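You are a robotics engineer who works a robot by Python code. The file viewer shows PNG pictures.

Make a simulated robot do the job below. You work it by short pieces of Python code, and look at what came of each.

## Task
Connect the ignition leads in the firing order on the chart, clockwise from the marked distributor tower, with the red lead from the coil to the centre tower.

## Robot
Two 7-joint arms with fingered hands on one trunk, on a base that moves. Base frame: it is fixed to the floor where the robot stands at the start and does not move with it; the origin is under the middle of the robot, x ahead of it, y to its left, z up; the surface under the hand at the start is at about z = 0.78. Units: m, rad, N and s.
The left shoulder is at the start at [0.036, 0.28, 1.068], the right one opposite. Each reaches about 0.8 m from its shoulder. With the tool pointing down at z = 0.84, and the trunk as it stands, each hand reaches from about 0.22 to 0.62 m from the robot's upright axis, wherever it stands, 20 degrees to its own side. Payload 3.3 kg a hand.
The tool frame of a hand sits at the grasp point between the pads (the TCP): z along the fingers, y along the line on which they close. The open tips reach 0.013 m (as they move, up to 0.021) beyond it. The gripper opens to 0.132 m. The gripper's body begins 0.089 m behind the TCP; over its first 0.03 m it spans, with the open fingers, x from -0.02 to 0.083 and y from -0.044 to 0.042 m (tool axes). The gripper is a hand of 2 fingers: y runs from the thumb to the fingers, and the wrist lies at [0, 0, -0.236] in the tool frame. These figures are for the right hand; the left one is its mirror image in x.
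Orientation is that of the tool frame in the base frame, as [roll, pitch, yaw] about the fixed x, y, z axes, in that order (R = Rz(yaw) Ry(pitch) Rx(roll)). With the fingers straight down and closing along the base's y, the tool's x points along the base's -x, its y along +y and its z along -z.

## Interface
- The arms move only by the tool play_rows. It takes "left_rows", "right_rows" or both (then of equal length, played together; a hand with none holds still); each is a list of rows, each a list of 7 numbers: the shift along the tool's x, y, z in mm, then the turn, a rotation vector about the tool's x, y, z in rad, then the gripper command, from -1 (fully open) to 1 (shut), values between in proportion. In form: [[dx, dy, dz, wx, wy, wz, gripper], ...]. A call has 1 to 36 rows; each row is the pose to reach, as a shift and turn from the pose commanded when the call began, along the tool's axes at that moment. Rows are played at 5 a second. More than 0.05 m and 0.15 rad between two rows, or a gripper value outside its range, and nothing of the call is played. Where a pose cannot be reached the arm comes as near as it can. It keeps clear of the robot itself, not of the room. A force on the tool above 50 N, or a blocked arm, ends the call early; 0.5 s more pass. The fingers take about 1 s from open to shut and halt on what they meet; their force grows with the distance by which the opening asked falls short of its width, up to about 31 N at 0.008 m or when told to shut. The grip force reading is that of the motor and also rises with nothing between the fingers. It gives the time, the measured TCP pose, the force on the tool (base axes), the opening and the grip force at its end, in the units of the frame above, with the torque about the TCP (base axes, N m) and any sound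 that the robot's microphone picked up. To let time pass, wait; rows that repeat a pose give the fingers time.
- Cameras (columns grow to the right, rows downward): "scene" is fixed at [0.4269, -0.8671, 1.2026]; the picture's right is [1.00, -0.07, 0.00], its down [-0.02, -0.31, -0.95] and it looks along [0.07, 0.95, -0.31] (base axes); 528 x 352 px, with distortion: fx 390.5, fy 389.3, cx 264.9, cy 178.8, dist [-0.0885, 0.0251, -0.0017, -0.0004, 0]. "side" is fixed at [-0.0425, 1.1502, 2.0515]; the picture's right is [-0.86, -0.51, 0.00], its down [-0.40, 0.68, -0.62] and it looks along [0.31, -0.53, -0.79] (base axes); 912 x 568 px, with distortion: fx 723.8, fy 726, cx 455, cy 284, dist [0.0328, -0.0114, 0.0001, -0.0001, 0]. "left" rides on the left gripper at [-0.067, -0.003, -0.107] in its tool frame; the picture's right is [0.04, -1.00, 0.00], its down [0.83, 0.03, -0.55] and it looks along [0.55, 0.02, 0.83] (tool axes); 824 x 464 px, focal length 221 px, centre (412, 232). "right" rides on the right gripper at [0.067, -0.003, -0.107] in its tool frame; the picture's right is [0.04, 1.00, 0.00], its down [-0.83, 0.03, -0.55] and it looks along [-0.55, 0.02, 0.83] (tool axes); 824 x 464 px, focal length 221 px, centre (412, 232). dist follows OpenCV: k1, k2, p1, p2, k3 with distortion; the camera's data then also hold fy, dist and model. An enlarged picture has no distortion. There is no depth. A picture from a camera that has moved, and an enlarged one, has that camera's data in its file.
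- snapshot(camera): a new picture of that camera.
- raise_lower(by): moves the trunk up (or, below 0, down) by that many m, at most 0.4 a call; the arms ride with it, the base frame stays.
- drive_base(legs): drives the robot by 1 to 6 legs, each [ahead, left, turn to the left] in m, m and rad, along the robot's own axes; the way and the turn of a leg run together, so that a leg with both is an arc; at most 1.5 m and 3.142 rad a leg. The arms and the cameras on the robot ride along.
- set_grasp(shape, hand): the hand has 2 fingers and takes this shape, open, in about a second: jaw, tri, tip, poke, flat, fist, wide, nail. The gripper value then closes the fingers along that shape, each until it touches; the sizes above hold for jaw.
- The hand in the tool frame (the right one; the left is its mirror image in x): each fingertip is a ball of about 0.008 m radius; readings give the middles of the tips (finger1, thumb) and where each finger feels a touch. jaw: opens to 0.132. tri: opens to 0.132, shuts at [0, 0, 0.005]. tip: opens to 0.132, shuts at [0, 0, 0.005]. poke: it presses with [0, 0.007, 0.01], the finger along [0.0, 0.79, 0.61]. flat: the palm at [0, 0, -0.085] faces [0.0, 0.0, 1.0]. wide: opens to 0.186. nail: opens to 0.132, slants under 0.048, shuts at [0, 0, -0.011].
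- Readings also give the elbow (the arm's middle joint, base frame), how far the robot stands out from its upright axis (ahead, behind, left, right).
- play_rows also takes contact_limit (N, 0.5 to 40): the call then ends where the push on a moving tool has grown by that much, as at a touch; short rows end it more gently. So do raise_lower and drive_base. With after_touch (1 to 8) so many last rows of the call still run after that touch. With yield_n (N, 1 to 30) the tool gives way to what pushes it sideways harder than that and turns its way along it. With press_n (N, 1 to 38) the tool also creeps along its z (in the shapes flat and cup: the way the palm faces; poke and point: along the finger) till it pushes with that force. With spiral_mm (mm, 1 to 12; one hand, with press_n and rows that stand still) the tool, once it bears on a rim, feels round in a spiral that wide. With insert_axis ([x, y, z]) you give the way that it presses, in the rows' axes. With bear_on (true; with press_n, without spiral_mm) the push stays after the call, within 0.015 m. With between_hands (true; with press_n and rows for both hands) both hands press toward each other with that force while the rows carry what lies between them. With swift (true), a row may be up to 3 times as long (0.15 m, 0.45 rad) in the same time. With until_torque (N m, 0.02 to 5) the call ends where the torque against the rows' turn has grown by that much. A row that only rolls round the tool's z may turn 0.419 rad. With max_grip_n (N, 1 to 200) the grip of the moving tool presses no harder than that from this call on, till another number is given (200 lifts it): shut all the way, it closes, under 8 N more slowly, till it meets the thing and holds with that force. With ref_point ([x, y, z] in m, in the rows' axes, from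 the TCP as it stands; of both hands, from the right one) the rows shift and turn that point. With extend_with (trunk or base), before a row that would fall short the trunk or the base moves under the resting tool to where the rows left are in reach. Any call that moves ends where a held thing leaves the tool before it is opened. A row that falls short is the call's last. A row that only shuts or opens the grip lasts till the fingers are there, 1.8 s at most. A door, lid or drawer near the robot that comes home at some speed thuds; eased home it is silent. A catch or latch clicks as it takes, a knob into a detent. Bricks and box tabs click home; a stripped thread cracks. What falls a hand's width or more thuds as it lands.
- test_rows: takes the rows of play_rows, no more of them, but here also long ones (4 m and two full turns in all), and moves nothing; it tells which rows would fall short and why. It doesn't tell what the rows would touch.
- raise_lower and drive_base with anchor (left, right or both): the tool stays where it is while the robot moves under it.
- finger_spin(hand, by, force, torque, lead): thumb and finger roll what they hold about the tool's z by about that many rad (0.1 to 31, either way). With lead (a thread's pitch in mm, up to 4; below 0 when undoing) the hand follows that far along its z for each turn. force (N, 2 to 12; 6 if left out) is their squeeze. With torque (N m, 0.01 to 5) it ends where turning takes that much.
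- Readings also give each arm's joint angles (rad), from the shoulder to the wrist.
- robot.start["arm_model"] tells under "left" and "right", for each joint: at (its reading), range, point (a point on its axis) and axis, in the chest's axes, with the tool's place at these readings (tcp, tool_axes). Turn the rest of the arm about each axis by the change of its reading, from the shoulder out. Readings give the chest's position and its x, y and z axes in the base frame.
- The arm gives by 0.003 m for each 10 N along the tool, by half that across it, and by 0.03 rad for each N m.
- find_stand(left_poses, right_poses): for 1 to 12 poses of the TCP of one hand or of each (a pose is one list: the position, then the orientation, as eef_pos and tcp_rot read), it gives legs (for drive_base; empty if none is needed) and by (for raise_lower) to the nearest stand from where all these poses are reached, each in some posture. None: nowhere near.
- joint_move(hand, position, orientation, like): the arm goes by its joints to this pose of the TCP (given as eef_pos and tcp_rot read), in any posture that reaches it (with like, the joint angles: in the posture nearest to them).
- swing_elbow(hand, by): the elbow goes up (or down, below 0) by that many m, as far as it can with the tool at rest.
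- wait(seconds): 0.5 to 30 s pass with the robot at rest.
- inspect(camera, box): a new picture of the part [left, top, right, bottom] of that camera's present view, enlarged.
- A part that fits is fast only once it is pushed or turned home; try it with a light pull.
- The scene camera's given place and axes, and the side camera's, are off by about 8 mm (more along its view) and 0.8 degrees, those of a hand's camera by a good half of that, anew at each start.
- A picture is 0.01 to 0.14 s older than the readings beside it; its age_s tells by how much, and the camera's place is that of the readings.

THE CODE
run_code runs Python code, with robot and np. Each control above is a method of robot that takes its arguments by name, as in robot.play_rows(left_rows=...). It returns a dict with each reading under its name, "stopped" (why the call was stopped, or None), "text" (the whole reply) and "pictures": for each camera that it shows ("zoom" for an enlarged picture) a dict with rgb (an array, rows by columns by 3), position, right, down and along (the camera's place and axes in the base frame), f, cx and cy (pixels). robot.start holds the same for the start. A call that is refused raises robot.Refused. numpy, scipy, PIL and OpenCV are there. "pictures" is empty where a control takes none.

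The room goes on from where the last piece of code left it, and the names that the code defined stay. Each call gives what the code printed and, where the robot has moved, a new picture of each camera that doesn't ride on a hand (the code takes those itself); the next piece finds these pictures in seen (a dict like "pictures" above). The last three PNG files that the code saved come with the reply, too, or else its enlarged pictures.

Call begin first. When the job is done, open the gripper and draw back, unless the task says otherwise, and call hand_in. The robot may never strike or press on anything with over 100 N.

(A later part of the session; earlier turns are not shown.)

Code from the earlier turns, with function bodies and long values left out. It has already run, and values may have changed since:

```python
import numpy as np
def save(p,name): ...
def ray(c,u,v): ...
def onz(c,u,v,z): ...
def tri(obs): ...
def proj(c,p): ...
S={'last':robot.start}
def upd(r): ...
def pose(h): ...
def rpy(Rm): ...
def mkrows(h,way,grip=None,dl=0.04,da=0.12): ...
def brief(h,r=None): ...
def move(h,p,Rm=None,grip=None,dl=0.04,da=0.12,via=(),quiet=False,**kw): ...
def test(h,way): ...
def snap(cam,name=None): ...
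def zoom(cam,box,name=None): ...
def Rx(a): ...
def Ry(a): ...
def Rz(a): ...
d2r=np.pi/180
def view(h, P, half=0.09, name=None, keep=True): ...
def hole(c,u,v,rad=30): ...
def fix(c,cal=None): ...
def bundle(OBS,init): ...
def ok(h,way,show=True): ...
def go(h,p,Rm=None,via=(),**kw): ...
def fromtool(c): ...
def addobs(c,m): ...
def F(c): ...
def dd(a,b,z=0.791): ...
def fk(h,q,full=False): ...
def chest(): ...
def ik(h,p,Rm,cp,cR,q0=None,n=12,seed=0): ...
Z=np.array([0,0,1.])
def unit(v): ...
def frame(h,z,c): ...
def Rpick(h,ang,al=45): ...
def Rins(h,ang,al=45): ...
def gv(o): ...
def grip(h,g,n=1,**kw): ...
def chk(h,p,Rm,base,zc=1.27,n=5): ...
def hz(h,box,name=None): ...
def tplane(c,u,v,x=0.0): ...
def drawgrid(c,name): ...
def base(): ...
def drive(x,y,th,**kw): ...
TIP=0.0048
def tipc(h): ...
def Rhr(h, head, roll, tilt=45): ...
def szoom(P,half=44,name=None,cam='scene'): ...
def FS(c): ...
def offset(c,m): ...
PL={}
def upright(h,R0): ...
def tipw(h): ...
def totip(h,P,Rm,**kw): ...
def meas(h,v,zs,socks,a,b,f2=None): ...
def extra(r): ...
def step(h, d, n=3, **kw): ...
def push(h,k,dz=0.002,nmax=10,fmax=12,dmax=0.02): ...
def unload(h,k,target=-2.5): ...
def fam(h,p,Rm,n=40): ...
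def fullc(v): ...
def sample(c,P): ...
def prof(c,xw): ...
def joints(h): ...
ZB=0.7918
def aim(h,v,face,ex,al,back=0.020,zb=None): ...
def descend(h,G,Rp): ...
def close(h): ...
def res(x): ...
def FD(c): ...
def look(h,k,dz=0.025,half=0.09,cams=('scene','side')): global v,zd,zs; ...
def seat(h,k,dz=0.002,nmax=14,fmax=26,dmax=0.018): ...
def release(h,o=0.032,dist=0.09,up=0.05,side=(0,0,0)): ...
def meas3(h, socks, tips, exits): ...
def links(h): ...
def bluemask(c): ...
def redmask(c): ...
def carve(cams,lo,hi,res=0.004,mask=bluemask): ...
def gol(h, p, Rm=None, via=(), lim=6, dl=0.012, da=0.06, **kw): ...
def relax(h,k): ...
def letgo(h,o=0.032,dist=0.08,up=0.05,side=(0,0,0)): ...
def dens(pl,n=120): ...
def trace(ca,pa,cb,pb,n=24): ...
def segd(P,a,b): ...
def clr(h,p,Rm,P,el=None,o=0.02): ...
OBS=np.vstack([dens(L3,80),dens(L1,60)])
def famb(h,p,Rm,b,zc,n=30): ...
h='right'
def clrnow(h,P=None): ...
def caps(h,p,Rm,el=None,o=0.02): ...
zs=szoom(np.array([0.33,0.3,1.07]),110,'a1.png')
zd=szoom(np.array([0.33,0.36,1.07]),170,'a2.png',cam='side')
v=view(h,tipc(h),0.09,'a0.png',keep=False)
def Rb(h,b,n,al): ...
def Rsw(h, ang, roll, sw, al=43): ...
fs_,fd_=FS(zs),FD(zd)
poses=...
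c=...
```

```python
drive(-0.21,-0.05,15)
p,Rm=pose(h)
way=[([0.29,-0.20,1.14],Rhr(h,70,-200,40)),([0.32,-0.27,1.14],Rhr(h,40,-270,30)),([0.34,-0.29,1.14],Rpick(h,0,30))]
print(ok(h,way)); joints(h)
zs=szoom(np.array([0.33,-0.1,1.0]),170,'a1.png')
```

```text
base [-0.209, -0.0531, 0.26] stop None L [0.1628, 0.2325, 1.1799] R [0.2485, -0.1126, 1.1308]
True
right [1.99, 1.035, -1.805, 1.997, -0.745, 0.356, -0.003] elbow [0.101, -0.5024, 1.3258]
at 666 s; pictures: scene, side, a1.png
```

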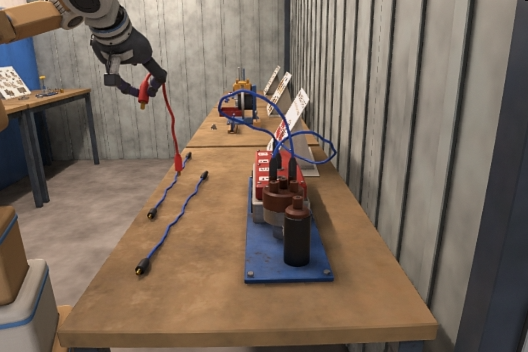

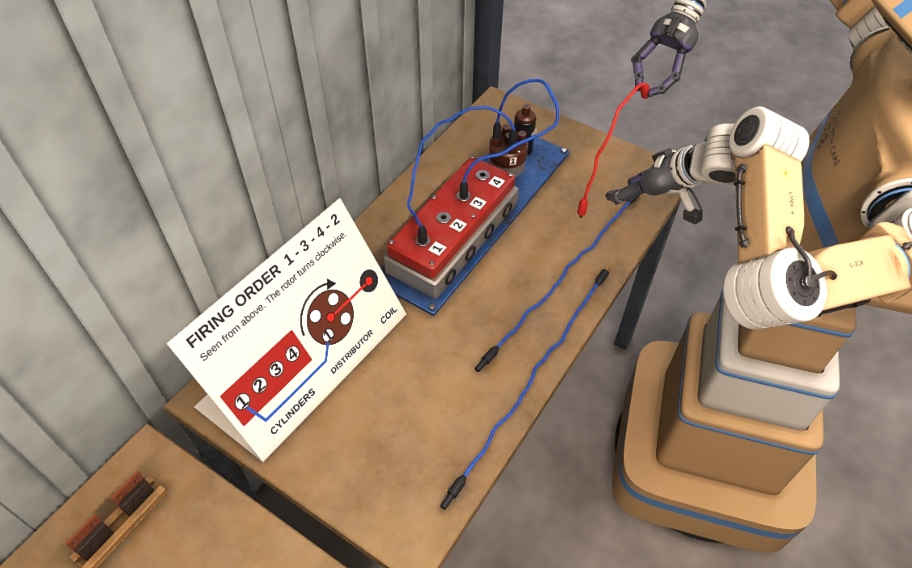

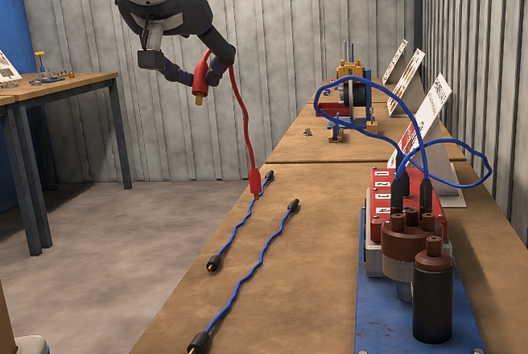

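```python
for q,Rq in way:
    gol(h,q,Rq,lim=4,da=0.06); joints(h)
zs=szoom(np.array([0.33,-0.29,0.98]),200,'a1.png')
v=view(h,tipc(h),0.09,'a0.png',keep=False)
```

```text
right t 671.6 pos [0.2906, -0.1994, 1.1388] rot [-2.863, 0.651, -1.478] F [-0.7, 0.2, -0.3] T [-0.04, 0.05, -0.03] open 0.0126 gf 31.1 stop None
right [2.128, 1.141, -1.827, 1.93, -0.988, 0.363, -0.326] elbow [0.0722, -0.5279, 1.3345]
right t 675.4 pos [0.3194, -0.2708, 1.1408] rot [-2.619, 0.0, -0.869] F [0.4, -0.5, 0.3] T [0.0, 0.02, -0.02] open 0.0126 gf 30.7 stop None
right [2.321, 1.075, -1.963, 1.918, -1.213, 0.202, -1.115] elbow [0.0706, -0.5228, 1.3642]
right t 679.7 pos [0.3406, -0.2903, 1.1394] rot [3.136, -0.527, 0.0] F [0.0, 0.3, -0.4] T [0.0, -0.08, 0.01] open 0.0126 gf 31.6 stop None
right [2.381, 0.824, -2.1, 1.946, -1.326, 0.002, -1.838] elbow [0.0895, -0.467, 1.4083]
Traceback (most recent call last):
  File "code135", line 3, in <module>
    zs=szoom(np.array([0.33,-0.29,0.98]),200,'a1.png')
  File "code23", line 15, in szoom
    return zoom(cam,[uv[0]-half,uv[1]-hh,uv[0]+half,uv[1]+hh],name)
  File "code4", line 40, in zoom
    c=robot.inspect(camera=cam,box=[int(round(b)) for b in box])['pictures']['zoom']
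      ~~~~~~~~~~~~~^^^^^^^^^^^^^^^^^^^^^^^^^^^^^^^^^^^^^^^^^^^^^
Refused: -24 is not a number from 0 to 528
at 680 s; pictures: scene, side
```

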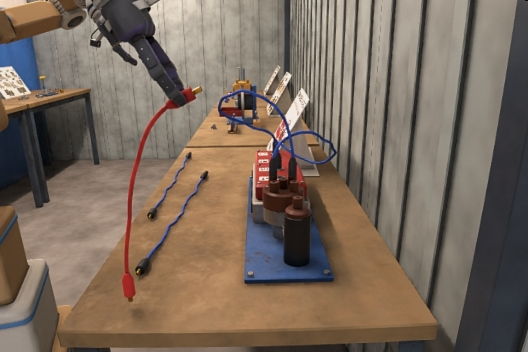

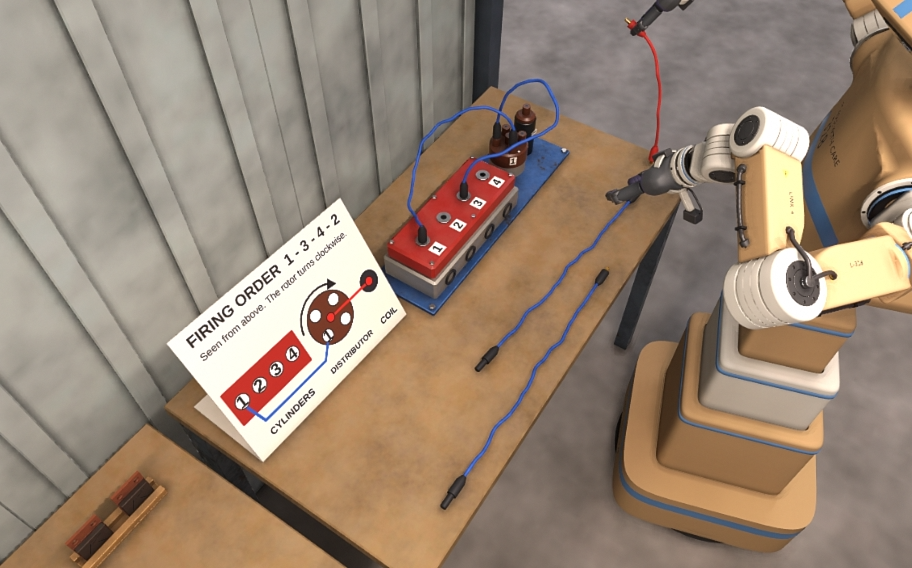

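```python
def szoom(P,half=44,name=None,cam='scene'):
    c=robot.start['pictures'][cam]; uv=proj(c,P); H,W=c['rgb'].shape[:2]; hh=half*H/W
    u=np.clip(uv[0],half,W-half); w=np.clip(uv[1],hh,H-hh)
    return zoom(cam,[u-half,w-hh,u+half,w+hh],name)
gol(h,[0.365,-0.29,1.09],Rpick(h,0,27),lim=4); 
gol(h,[0.43,-0.29,1.0],Rpick(h,0,22),lim=4); joints(h)
drive(-0.11,-0.05,20,anchor='right'); joints(h)
gol(h,[0.51,-0.295,0.90],Rpick(h,0,20),lim=4); joints(h)
zs=szoom(np.array([0.40,-0.29,0.87]),170,'a1.png')
```

```text
right t 684.7 pos [0.3643, -0.2882, 1.0911] rot [-3.135, -0.477, -0.006] F [-0.1, 0.2, -1.1] T [0.03, -0.01, 0.02] open 0.0121 gf 31.2 stop None
right t 689.9 pos [0.4289, -0.2904, 1.0] rot [-3.14, -0.376, 0.003] F [-1.0, 0.3, -1.3] T [-0.03, -0.03, -0.04] open 0.0122 gf 31.2 stop None
right [1.932, 0.637, -2.192, 1.307, -1.016, 0.072, -2.19] elbow [0.1564, -0.4068, 1.3342]
base [-0.1099, -0.0525, 0.352] stop None L [0.2364, 0.2661, 1.18] R [0.4289, -0.2902, 1.0001]
right [2.082, 1.005, -2.164, 2.004, -1.211, -0.197, -1.859] elbow [0.2377, -0.472, 1.3314]
right t 698.9 pos [0.5107, -0.2976, 0.8986] rot [3.137, -0.356, 0.006] F [0.3, 0.7, -0.2] T [-0.03, 0.03, 0.01] open 0.0122 gf 31.0 stop None
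right [1.703, 0.841, -2.149, 1.438, -0.892, -0.152, -2.194] elbow [0.272, -0.4231, 1.2748]
at 699 s; pictures: scene, side, a1.png
```

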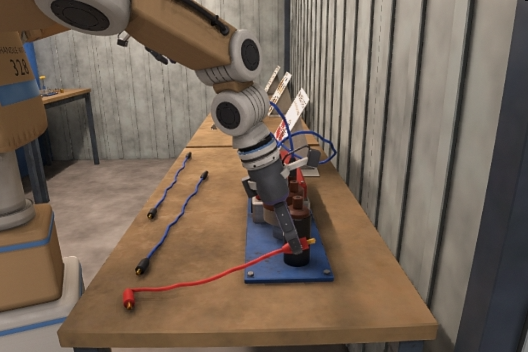

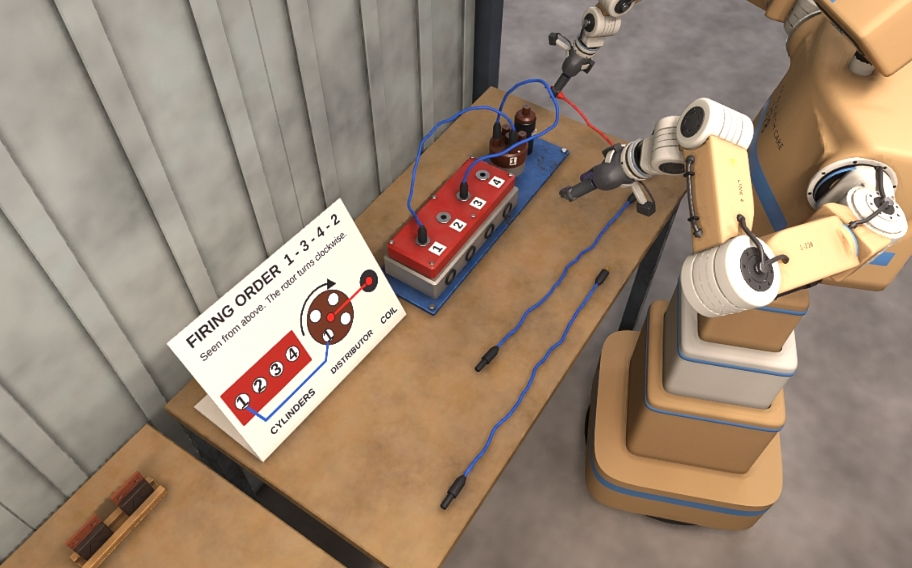

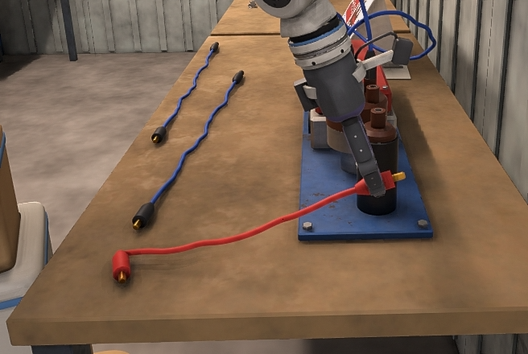

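```python
R1=Rpick(h,0,18)
gol(h,[0.575,-0.292,0.83],R1,lim=4); joints(h)
r=move(h,np.array([0.60,-0.292,0.803]),R1,dl=0.004,contact_limit=3)
r=move(h,np.array([0.60,-0.292,0.790]),R1,dl=0.002,contact_limit=3); print(tipc(h)); joints(h)
zs=szoom(np.array([0.42,-0.29,0.87]),170,'a1.png')
v=view(h,tipc(h),0.08,'a0.png',keep=False)
```

```text
right t 703.2 pos [0.5762, -0.2907, 0.8308] rot [-3.138, -0.31, -0.003] F [0.2, 0.6, -0.4] T [-0.01, -0.01, 0.01] open 0.0125 gf 31.1 stop None
right [1.41, 0.471, -2.222, 0.597, -0.726, 0.272, -2.37] elbow [0.2943, -0.3248, 1.2026]
right t 705.7 pos [0.5876, -0.2911, 0.8137] rot [-3.137, -0.311, -0.003] F [0.3, 0.1, -0.3] T [0.0, -0.03, 0.01] open 0.0125 gf 31.3 stop None
right t 706.7 pos [0.5884, -0.2915, 0.8093] rot [3.141, -0.319, -0.004] F [-0.3, -0.3, 0.7] T [-0.03, 0.01, -0.01] open 0.0125 gf 31.4 stop None
[ 0.5899 -0.2915  0.8047]
right [1.279, 0.312, -2.559, 0.26, -0.485, 0.586, -2.122] elbow [0.2786, -0.2865, 1.1559]
at 707 s; pictures: scene, side, a1.png, a0.png
```

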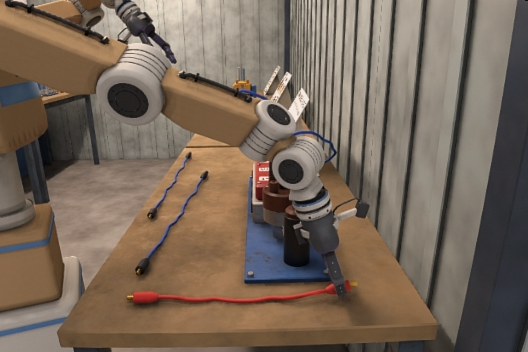

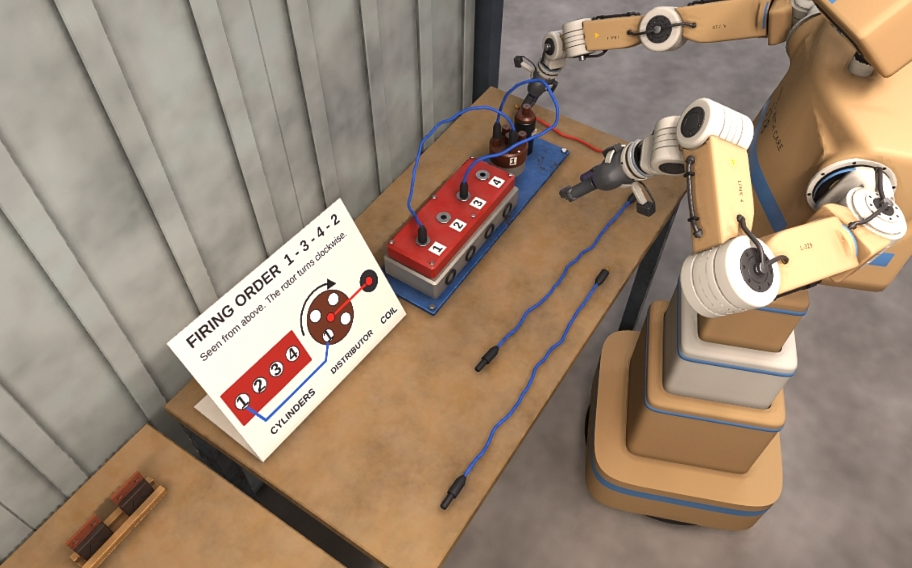

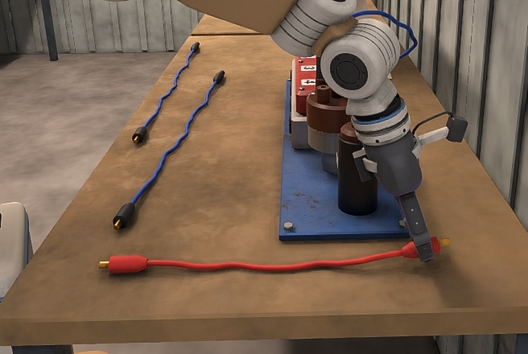

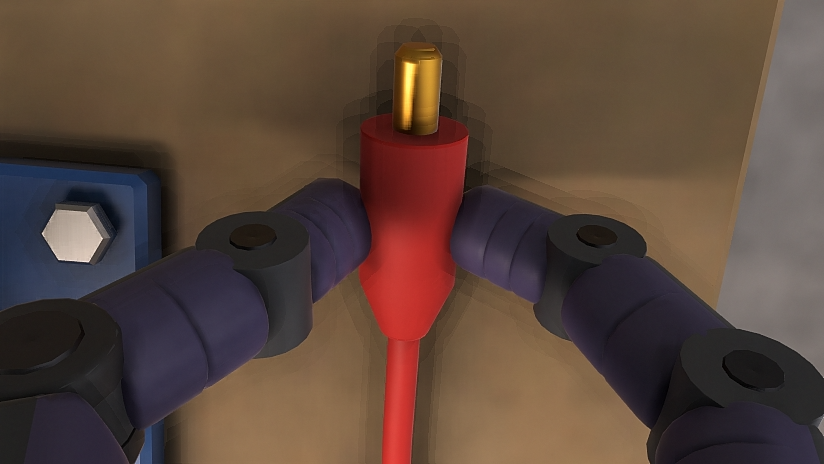

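```python
p,Rm=pose(h)
gol(h,[0.575,-0.292,0.815],Rpick(h,0,24),lim=4); joints(h)
drive(-0.07,-0.04,25,anchor='right'); joints(h)
R1=Rpick(h,0,28); G=np.array([0.577,-0.292,ZB])
assert ok(h,[(G-[0,0,0.005]-R1[:,2]*TIP,R1)])
gol(h,G+[0,0,0.014]-R1[:,2]*TIP,R1,lim=3)
r=move(h,G-[0,0,0.002]-R1[:,2]*TIP,R1,dl=0.002,contact_limit=4); print(tipc(h)); joints(h)
v=view(h,tipc(h),0.08,'a0.png',keep=False)
```

```text
right t 707.7 pos [0.5754, -0.291, 0.8147] rot [-3.134, -0.418, -0.002] F [0.4, -0.2, 0.1] T [0.0, 0.02, -0.02] open 0.0126 gf 31.2 stop None
right [1.351, 0.606, -2.018, 0.813, -0.677, -0.026, -2.438] elbow [0.2866, -0.3582, 1.1939]
base [-0.0713, -0.0375, 0.429] stop None L [0.2479, 0.3061, 1.1789] R [0.5754, -0.2907, 0.8147]
right [1.379, 0.941, -2.011, 1.3, -0.665, -0.265, -2.346] elbow [0.3297, -0.4025, 1.2146]
right t 711.8 pos [0.5759, -0.2911, 0.81] rot [3.14, -0.487, -0.004] F [-0.5, 0.2, -0.4] T [0.0, 0.05, -0.01] open 0.0126 gf 31.0 stop None
right t 714.2 pos [0.5741, -0.2939, 0.7982] rot [3.141, -0.484, 0.005] F [0.4, -0.4, 0.6] T [0.03, 0.0, -0.02] open 0.0125 gf 30.8 stop stopped in row 9 (right hand): the force on the tool changed by as much as was asked; the commanded pose now lies on the row's line, as far along as the tool got
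[ 0.5763 -0.2939  0.794 ]
right [1.312, 0.942, -2.026, 1.319, -0.543, -0.358, -2.358] elbow [0.3263, -0.4099, 1.1987]
at 714 s; pictures: scene, side, a0.png
```

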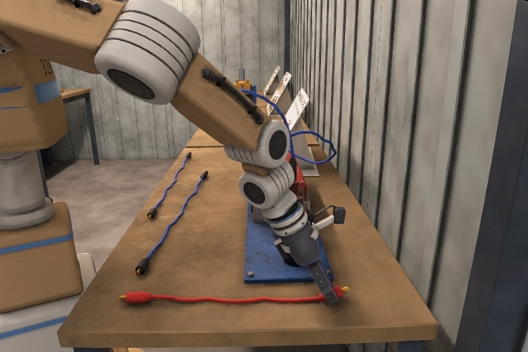

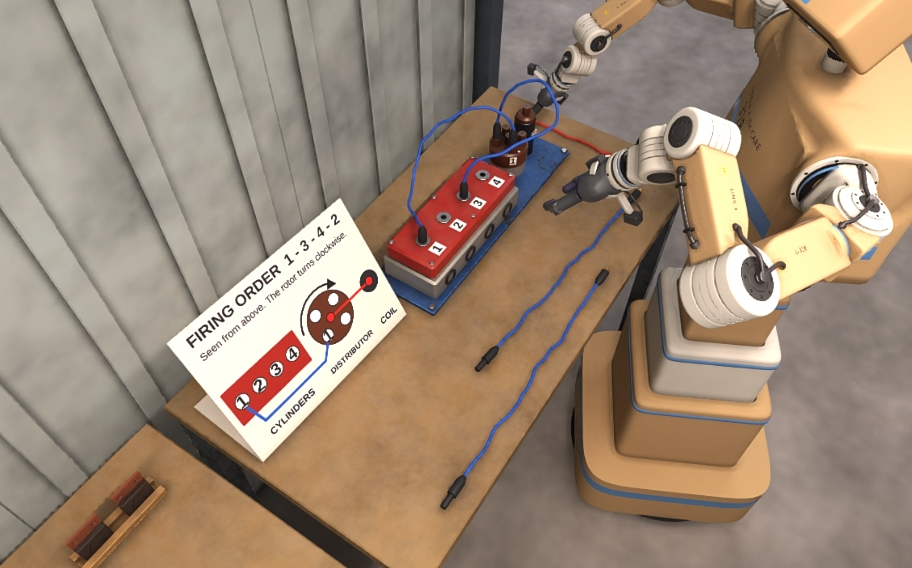

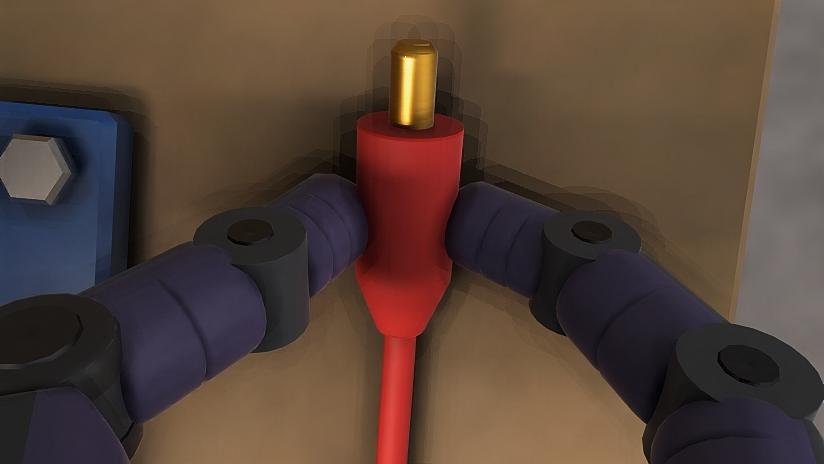

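```python
grip(h,gv(0.034),3)
R1=Rpick(h,0,45)
gol(h,G+[0,0,0.03]-R1[:,2]*TIP,R1,via=[(pose(h)[0]+[0,0,0.02],None)],lim=4); joints(h)
v=view(h,G,0.08,'a0.png',keep=False)
```

```text
right t 715.8 pos [0.5742, -0.2939, 0.798] rot [3.141, -0.485, 0.005] F [0.0, 0.6, -0.3] T [0.0, 0.03, -0.02] open 0.0346 gf 0.1 stop None
  tips [[-0.0002, 0.0251, 0.0051], [-0.0008, -0.0253, 0.0049]]
right t 718.8 pos [0.5735, -0.2913, 0.8245] rot [-3.136, -0.789, -0.004] F [0.4, 0.0, -0.2] T [-0.03, -0.01, 0.01] open 0.0346 gf 0.0 stop None
right [1.251, 1.056, -2.105, 1.592, -0.131, -0.757, -2.498] elbow [0.3057, -0.4408, 1.1921]
at 719 s; pictures: scene, side, a0.png
```

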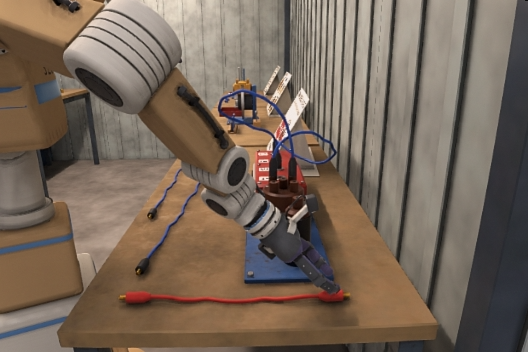

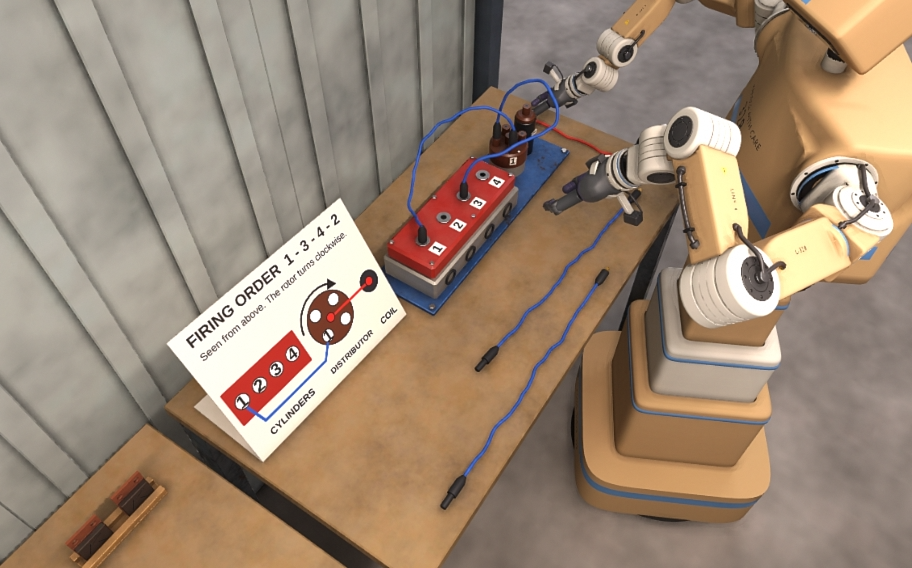

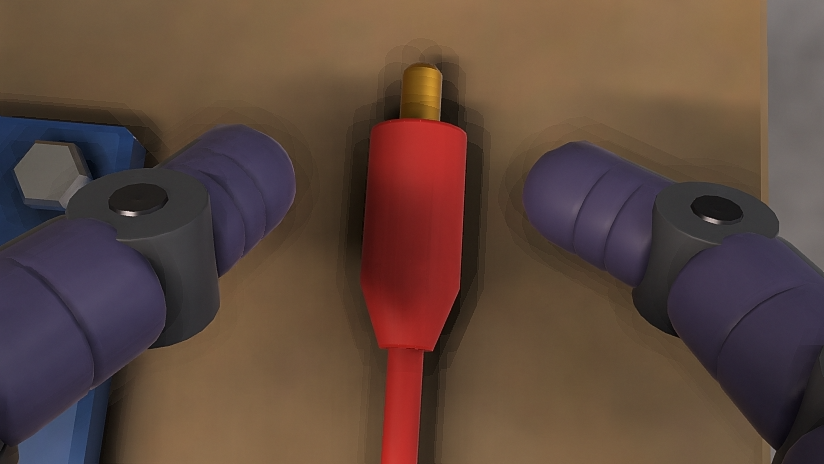

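```python
G,Rp=aim(h,v,(419,132),(406,345),49,back=0.021)
v=descend(h,G,Rp); joints(h)
close(h)
v=view(h,tipc(h),0.07,'a0.png',keep=False)
al=49
PL[h]=dict(tip=np.array([0.035*np.cos(al*d2r),0,0.0048+0.035*np.sin(al*d2r)]),ax=np.array([np.cos(al*d2r),0,np.sin(al*d2r)]))
way=[([0.572,-0.295,0.83],Rsw(h,0,20,3,al)),([0.57,-0.30,0.86],Rsw(h,0,55,8,al)),([0.56,-0.30,0.89],Rsw(h,0,88,20,al)),([0.54,-0.30,0.94],Rsw(h,0,90,45,al)),([0.51,-0.29,0.99],Rsw(h,-3,90,70,al))]
print(ok(h,way))
COIL=np.array([[0.5317,-0.169,z] for z in np.arange(0.80,0.905,0.01)])
for q,Rq in way: print(min(clr(h,np.array(q),Rq,COIL).values())-0.031, min(min(a[2],b[2])-r for a,b,r in caps(h,np.array(q),Rq).values()))
```

```text
face [ 0.5974 -0.2927  0.7918] exit [ 0.5569 -0.2917  0.7918] len 0.04054379804661525 heading -1.4311902787268078
right t 719.6 pos [0.5742, -0.2919, 0.8077] rot [3.138, -0.853, -0.023] F [-0.4, 0.0, 0.3] T [0.03, -0.01, -0.02] open 0.0346 gf 0.1 stop None
right t 722.0 pos [0.5723, -0.291, 0.7942] rot [-3.141, -0.858, -0.026] F [-0.2, 0.7, 0.3] T [-0.01, -0.01, 0.0] open 0.0347 gf 0.0 stop stopped in row 10 (right hand): the force on the tool changed by as much as was asked; the commanded pose now lies on the row's line, as far along as the tool got
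tipc [ 0.5759 -0.2911  0.7911] err [-0.4937  1.0624 -0.739 ]
right [1.134, 0.958, -2.157, 1.478, 0.073, -0.817, -2.519] elbow [0.3103, -0.4166, 1.1697]
right t 724.2 pos [0.572, -0.292, 0.7945] rot [-3.141, -0.858, -0.026] F [0.0, -1.2, 0.2] T [0.0, -0.01, 0.0] open 0.0192 gf 1.7 stop None
  tips [[0.0003, 0.0152, 0.0037], [-0.0004, -0.016, 0.0044]]
right t 725.1 pos [0.5722, -0.292, 0.7944] rot [-3.141, -0.858, -0.026] F [0.3, -0.2, -1.0] T [0.0, -0.01, 0.0] open 0.0186 gf 31.2 stop None
  tips [[0.0005, 0.0139, 0.0045], [-0.0002, -0.0136, 0.0035]]
[[-0.0004, 0.009, 0.0041], [0.0001, -0.0088, 0.0025]]
True
0.048 0.8120763375383756
0.082 0.828999009507323
0.091 0.8446362242791507
0.091 0.9130897389224213
0.10700000000000001 0.9717976623032791
at 725 s; pictures: scene, side, a0.png
```

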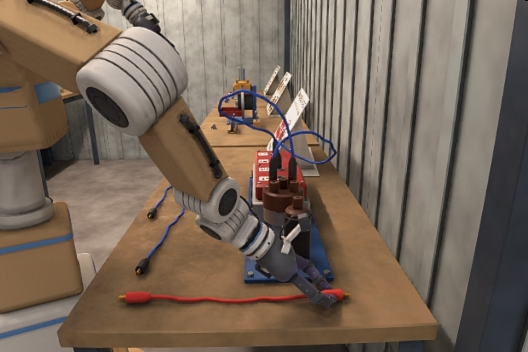

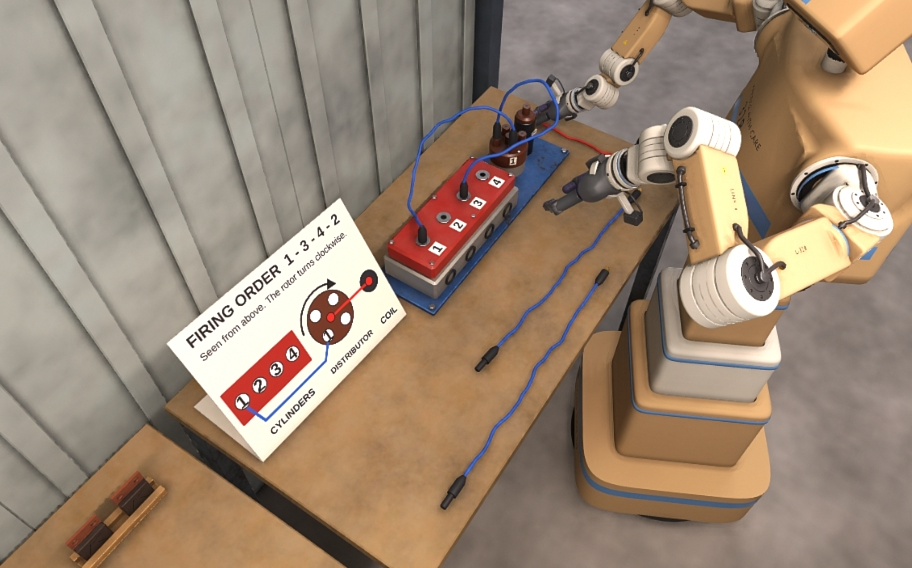

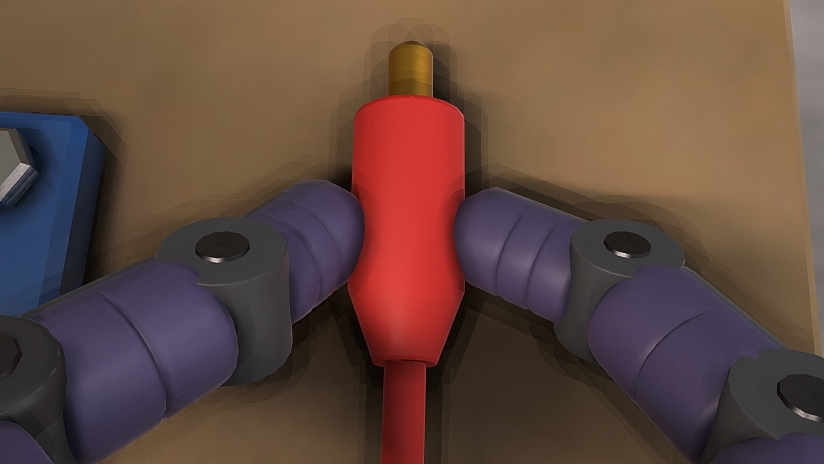

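```python
for q,Rq in way[:3]:
    gol(h,q,Rq,lim=4,da=0.06); joints(h)
v=view(h,tipc(h),0.07,'a0.png',keep=False)
for q,Rq in way[3:]:
    gol(h,q,Rq,lim=4,da=0.06); joints(h)
v=view(h,tipc(h),0.07,'a1.png',keep=False)
```

```text
right t 727.0 pos [0.5715, -0.2937, 0.8307] rot [-2.661, -0.741, -0.352] F [-0.1, 0.2, 0.9] T [-0.02, -0.01, -0.02] open 0.0186 gf 31.1 stop None
right [1.168, 1.173, -2.136, 1.557, 0.225, -0.463, -2.457] elbow [0.2841, -0.4687, 1.1929]
right t 729.6 pos [0.5696, -0.3011, 0.8584] rot [-2.102, -0.341, -0.72] F [0.1, -0.1, -0.6] T [-0.04, -0.04, -0.01] open 0.0186 gf 30.9 stop None
right [0.935, 1.236, -2.037, 1.33, 0.597, 0.063, -1.979] elbow [0.2583, -0.4893, 1.1806]
right t 732.3 pos [0.5602, -0.2997, 0.8915] rot [-1.861, 0.195, -0.881] F [0.1, 0.1, -1.0] T [-0.04, -0.03, -0.02] open 0.0186 gf 31.4 stop None
right [0.679, 1.203, -1.854, 1.189, 0.894, 0.243, -1.37] elbow [0.246, -0.4886, 1.156]
right t 735.6 pos [0.5422, -0.3001, 0.9392] rot [-2.214, 0.486, -1.018] F [-0.1, 0.0, 0.1] T [-0.01, -0.03, 0.01] open 0.0182 gf 30.9 stop None
right [1.051, 1.52, -1.768, 1.581, 0.122, 0.323, -1.241] elbow [0.2208, -0.5291, 1.2362]
right t 738.9 pos [0.5084, -0.2914, 0.9899] rot [-2.697, 0.666, -1.33] F [-0.5, -0.1, -0.8] T [-0.02, -0.07, -0.01] open 0.0175 gf 30.9 stop None
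right [1.295, 1.559, -1.499, 1.63, -0.693, 0.429, -1.009] elbow [0.2189, -0.535, 1.2549]
at 739 s; pictures: scene, side, a0.png, a1.png
```

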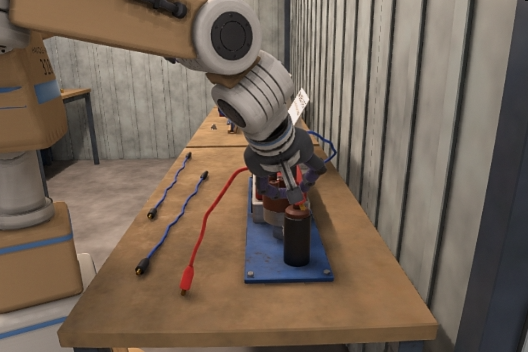

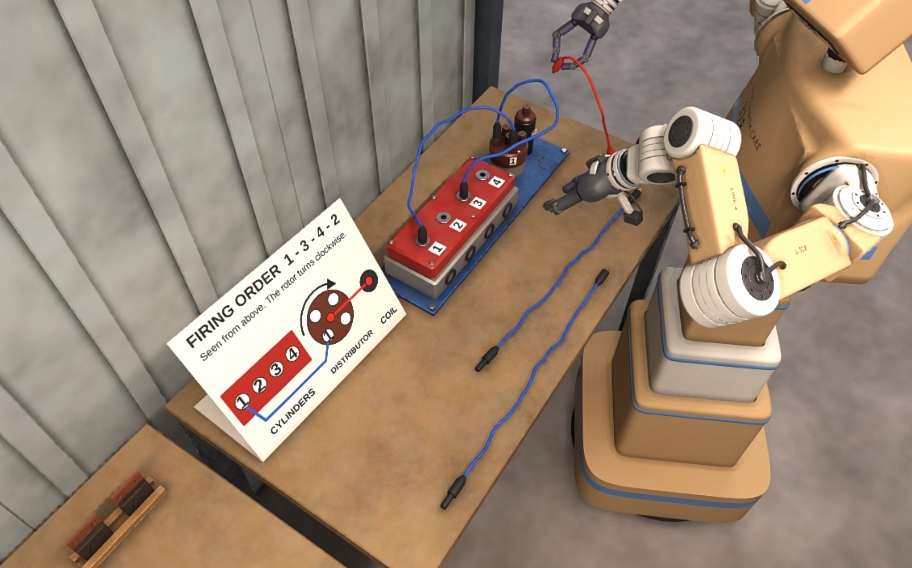

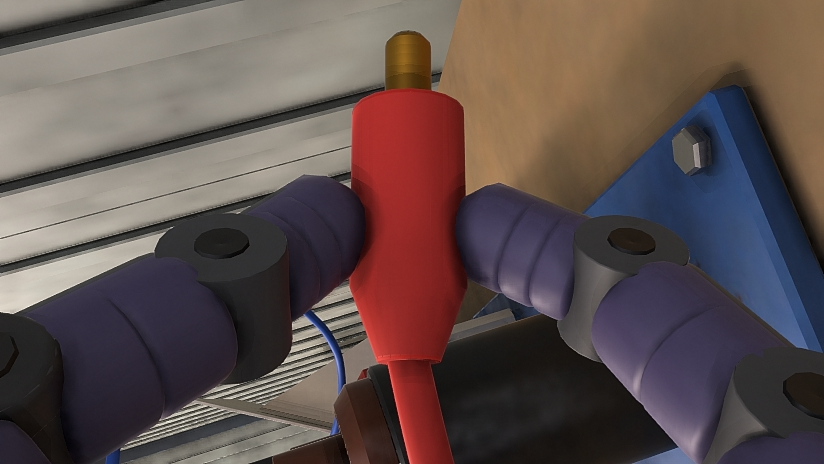

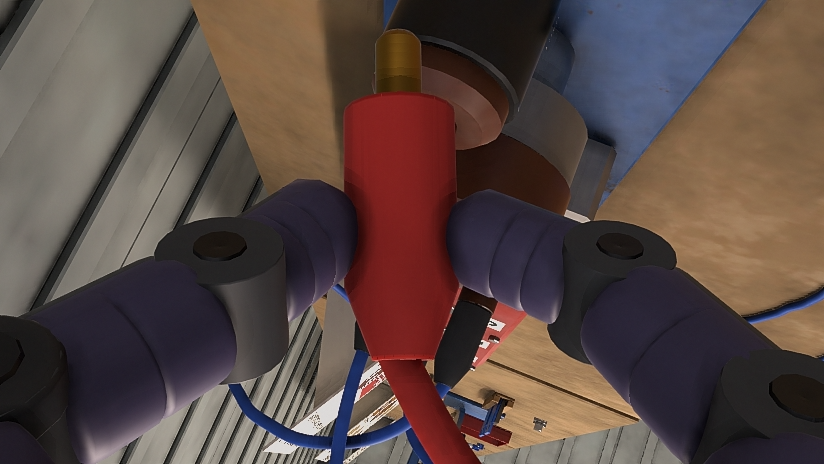

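```python
gol(h,[0.505,-0.20,0.992],Rsw(h,-3,90,82,al),lim=3,da=0.05); joints(h)
gol(h,[0.516,-0.10,0.992],Rins(h,87,al),lim=3,da=0.05); clrnow(h)
look(h,'C',dz=0.02,half=0.09)
```

```text
right t 746.7 pos [0.5068, -0.1998, 0.9918] rot [-2.956, 0.702, -1.509] F [0.0, -0.7, -0.3] T [-0.05, -0.03, 0.04] open 0.0175 gf 30.8 stop None
right [1.405, 1.309, -1.503, 1.599, -0.862, 0.36, -0.749] elbow [0.277, -0.4886, 1.2495]
right t 751.6 pos [0.5144, -0.0986, 0.992] rot [-3.135, 0.716, -1.618] F [0.2, -1.0, 0.3] T [-0.01, -0.04, -0.03] open 0.0176 gf 30.7 stop None
clear {'ftip': 0.058, 'fmid': 0.067, 'fprox': 0.097, 'ttip': 0.056, 'tmid': 0.065, 'tprox': 0.092, 'palm': 0.105, 'cam': 0.174, 'wr': 0.113, 'fore': 0.163}
right [1.456, 0.995, -1.524, 1.407, -0.915, 0.37, -0.583] elbow [0.3265, -0.4148, 1.2437]
hand: hole [402.8557 149.5981] tip [421.3085 144.1086]
scene: hole [289.3615 218.4959] tip [289.1159 192.5185]
side: hole [451.3261 332.1401] tip [516.7637 230.771 ]
at 752 s; pictures: scene, side, a0.png, a1.png, a2.png
```

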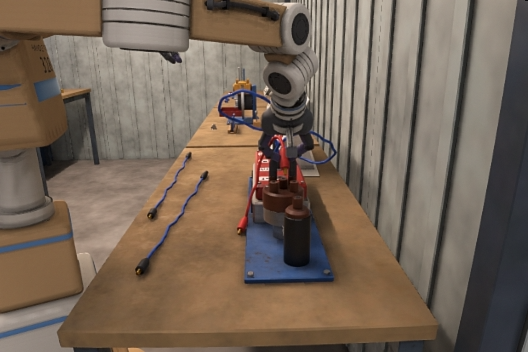

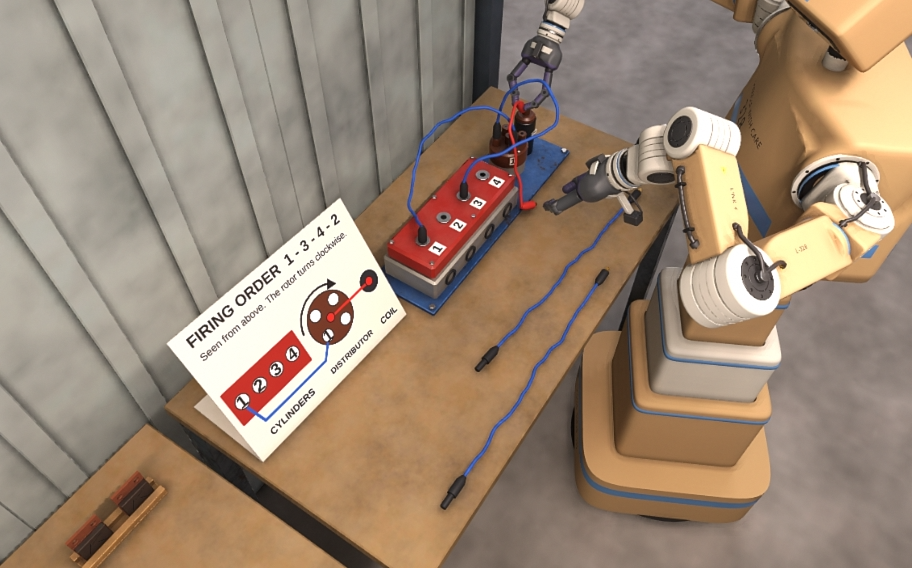

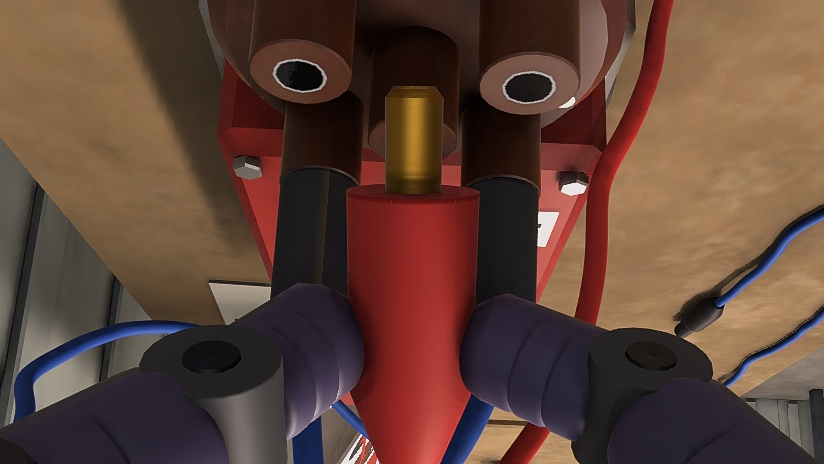

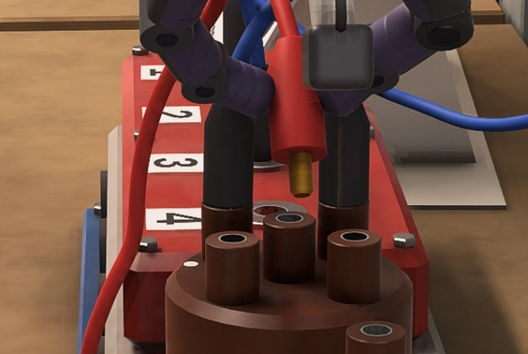

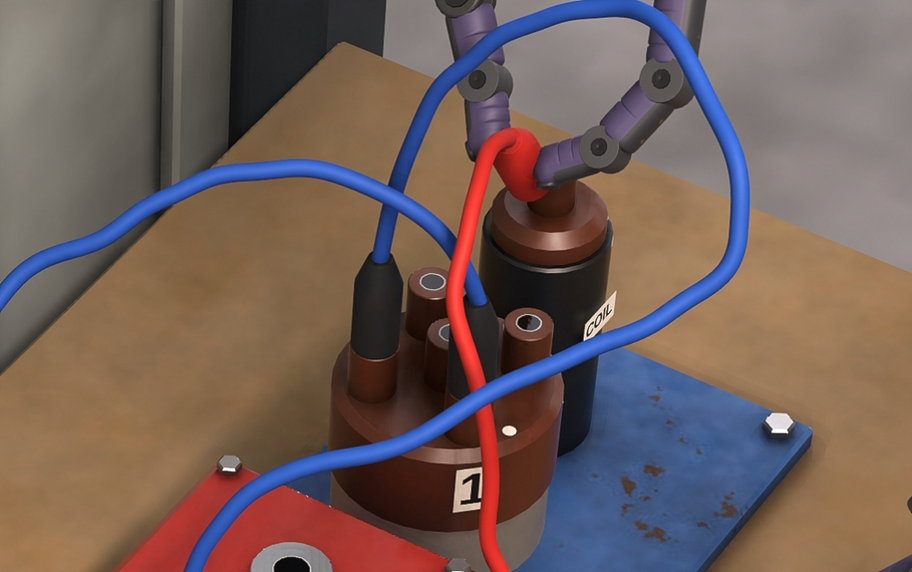

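```python
gol(h,[0.495,-0.16,1.01],Rins(h,92,al),lim=3,da=0.05)
gol(h,[0.45,-0.22,1.06],Rins(h,115,al),lim=3,da=0.05); joints(h)
zs=szoom(np.array([0.40,-0.13,0.96]),130,'a1.png'); zd=szoom(np.array([0.40,-0.13,0.96]),130,'a2.png',cam='side')
v=view(h,tipc(h),0.16,'a0.png',keep=False)
```

```text
right t 754.8 pos [0.495, -0.1603, 1.0123] rot [3.138, 0.714, -1.539] F [0.2, -0.3, 0.1] T [-0.04, 0.01, 0.02] open 0.0176 gf 31.0 stop None
right t 759.8 pos [0.4491, -0.221, 1.0574] rot [3.136, 0.716, -1.135] F [-0.7, 0.2, 0.0] T [-0.01, -0.03, 0.0] open 0.0176 gf 30.6 stop None
right [1.951, 1.047, -2.035, 1.208, -1.375, 0.929, -1.375] elbow [0.3152, -0.4308, 1.3116]
at 761 s; pictures: scene, side, a1.png, a2.png, a0.png
```

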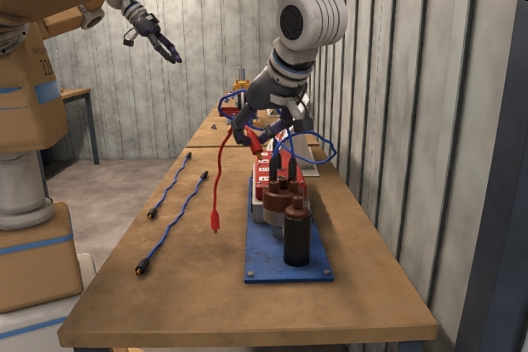

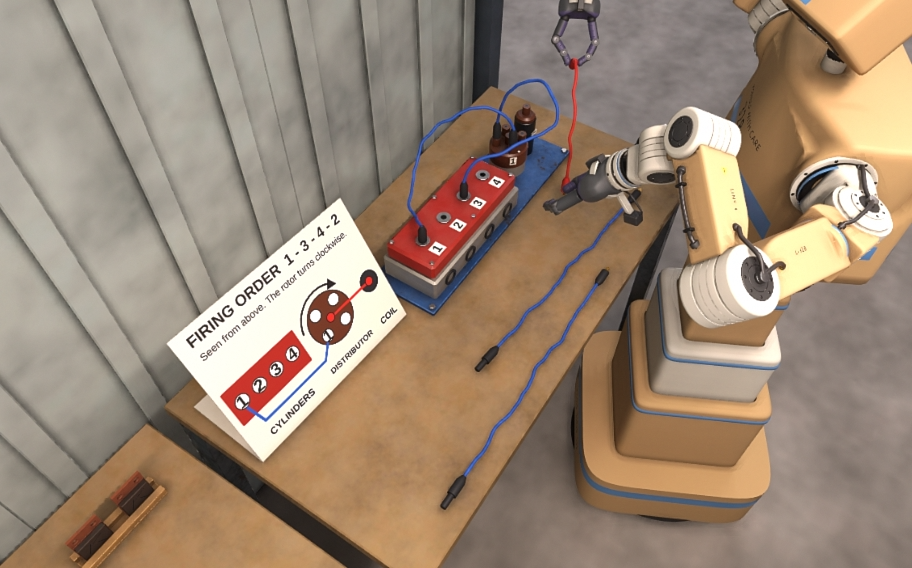

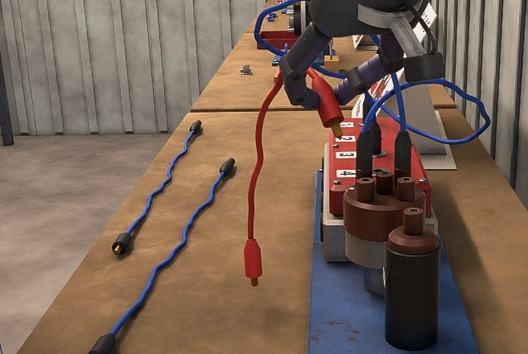

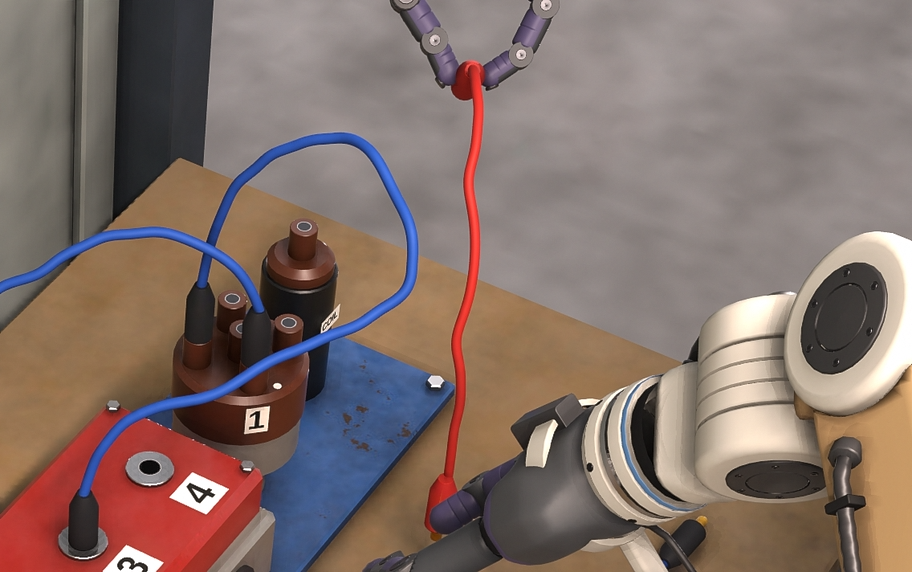

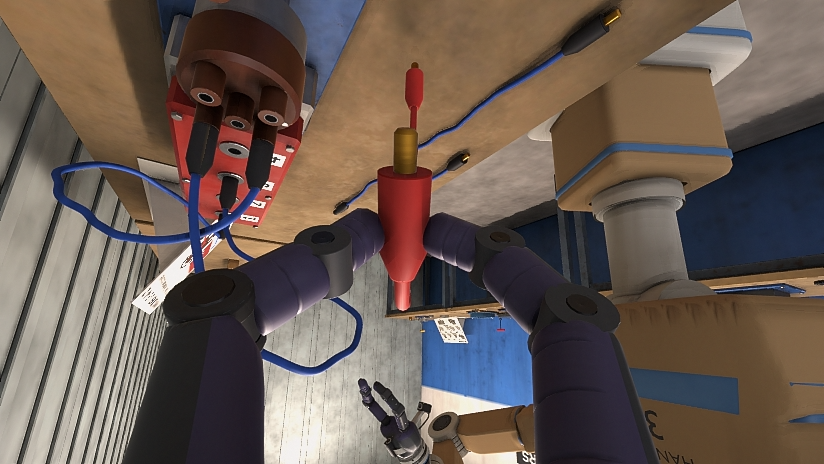

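```python
fs_,fd_=FS(zs),FD(zd)
RC=trace(fs_,[(313,72),(300,62),(285,68),(277,85),(262,110),(258,135),(258,160),(252,190),(251,238)],fd_,[(472,70),(477,95),(474,140),(469,180),(474,250),(466,300),(457,340),(459,400),(449,478)],n=12)
print(RC.round(3)); print('B tip',tri([(fs_,254,286),(fd_,436,540)]))
hL='left'; print(pose(hL)[0],S['last']['left_tcp_rot']); joints(hL)
def Rloop(head,tilt): return Rins('left',head,90-tilt)
for P,hd,ti in [([0.30,-0.02,0.97],-25,70),([0.39,-0.07,0.96],-25,70),([0.40,-0.16,1.10],-10,75),([0.42,-0.09,1.10],0,75),([0.42,-0.09,1.10],-10,75)]:
    c=chk(hL,P,Rloop(hd,ti),(-0.07,-0.04,25),1.265); print(P,c,min(clr(hL,np.array(P),Rloop(hd,ti),OBS,c[2] if c else None).items(),key=lambda x:x[1]))
```

```text
[[ 0.437 -0.197  1.075]
 [ 0.424 -0.173  1.077]
 [ 0.413 -0.15   1.069]
 [ 0.405 -0.132  1.052]
 [ 0.394 -0.118  1.031]
 [ 0.386 -0.108  1.008]
 [ 0.382 -0.099  0.984]
 [ 0.38  -0.09   0.958]
 [ 0.374 -0.086  0.933]
 [ 0.372 -0.09   0.906]
 [ 0.37  -0.088  0.88 ]
 [ 0.365 -0.068  0.864]]
B tip (array([ 0.3659, -0.0653,  0.8046]), [3.3, 3.3])
[0.2481 0.3058 1.1789] [-3.139, -0.694, -0.183]
left [1.857, 0.801, -1.175, 2.166, -1.459, -0.002, 0.815] elbow [-0.0564, 0.4889, 1.3333]
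[0.3, -0.02, 0.97] ('0.50', array([ 0.35,  0.1 , -1.33,  1.89,  0.35, -0.77, -1.31]), array([-0.07,  0.27,  0.99])) ('tmid', 0.115)
[0.39, -0.07, 0.96] ('0.25', array([ 0.65, -0.15, -1.43,  1.39,  0.24, -0.65, -0.94]), array([0.02, 0.23, 1.04])) ('tprox', 0.084)
[0.4, -0.16, 1.1] None ('tmid', 0.086)
[0.42, -0.09, 1.1] None ('tmid', 0.027)
[0.42, -0.09, 1.1] ('0.02', array([ 1.1 , -0.39, -1.64,  1.37,  0.35, -1.15, -0.52]), array([0.1 , 0.2 , 1.14])) ('tmid', 0.017)
at 761 s; pictures: none, as the robot has not moved
```

```python
LP=[([0.31,-0.03,0.97],Rloop(-25,70)),([0.41,-0.10,0.96],Rloop(-25,70)),([0.40,-0.15,1.10],Rloop(-20,72)),([0.42,-0.10,1.10],Rloop(-15,72))]
RP=[([0.43,-0.24,1.06],Rins(h,95,49)),([0.50,-0.14,1.02],Rins(h,87,45)),([0.517,-0.058,0.955],Rins(h,87,45)),([0.517,-0.058,0.955],Rins(h,87,60))]
for b in [(-0.04,-0.06,0),(-0.04,-0.06,10),(-0.03,-0.08,8),(-0.02,-0.05,5),(-0.05,-0.12,10)]:
    print(b,[ (chk(hL,np.array(P),R_,b,1.265) or [None])[0] for P,R_ in LP],[ (chk(h,np.array(P),R_,b,1.265) or [None])[0] for P,R_ in RP])
print(robot.find_stand(left_poses=[[*map(float,P),*rpy(R_)] for P,R_ in LP],right_poses=[[*map(float,P),*rpy(R_)] for P,R_ in RP])['text'])
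```

```text
(-0.04, -0.06, 0) ['0.28', '0.49', '0.36', '0.37'] ['0.43', '0.55', '0.32', None]
(-0.04, -0.06, 10) ['0.38', '0.41', '0.22', '0.16'] ['0.40', '0.53', '0.59', '0.46']
(-0.03, -0.08, 8) ['0.29', '0.49', '0.33', '0.43'] ['0.43', '0.55', '0.61', '0.45']
(-0.02, -0.05, 5) ['0.31', '0.42', '0.25', '0.37'] ['0.41', '0.54', '0.60', '0.48']
(-0.05, -0.12, 10) ['0.29', '0.58', '0.39', '0.51'] ['0.45', '0.55', '0.51', '0.29']
legs: None
by: None
at 761 s; pictures: scene, side
```

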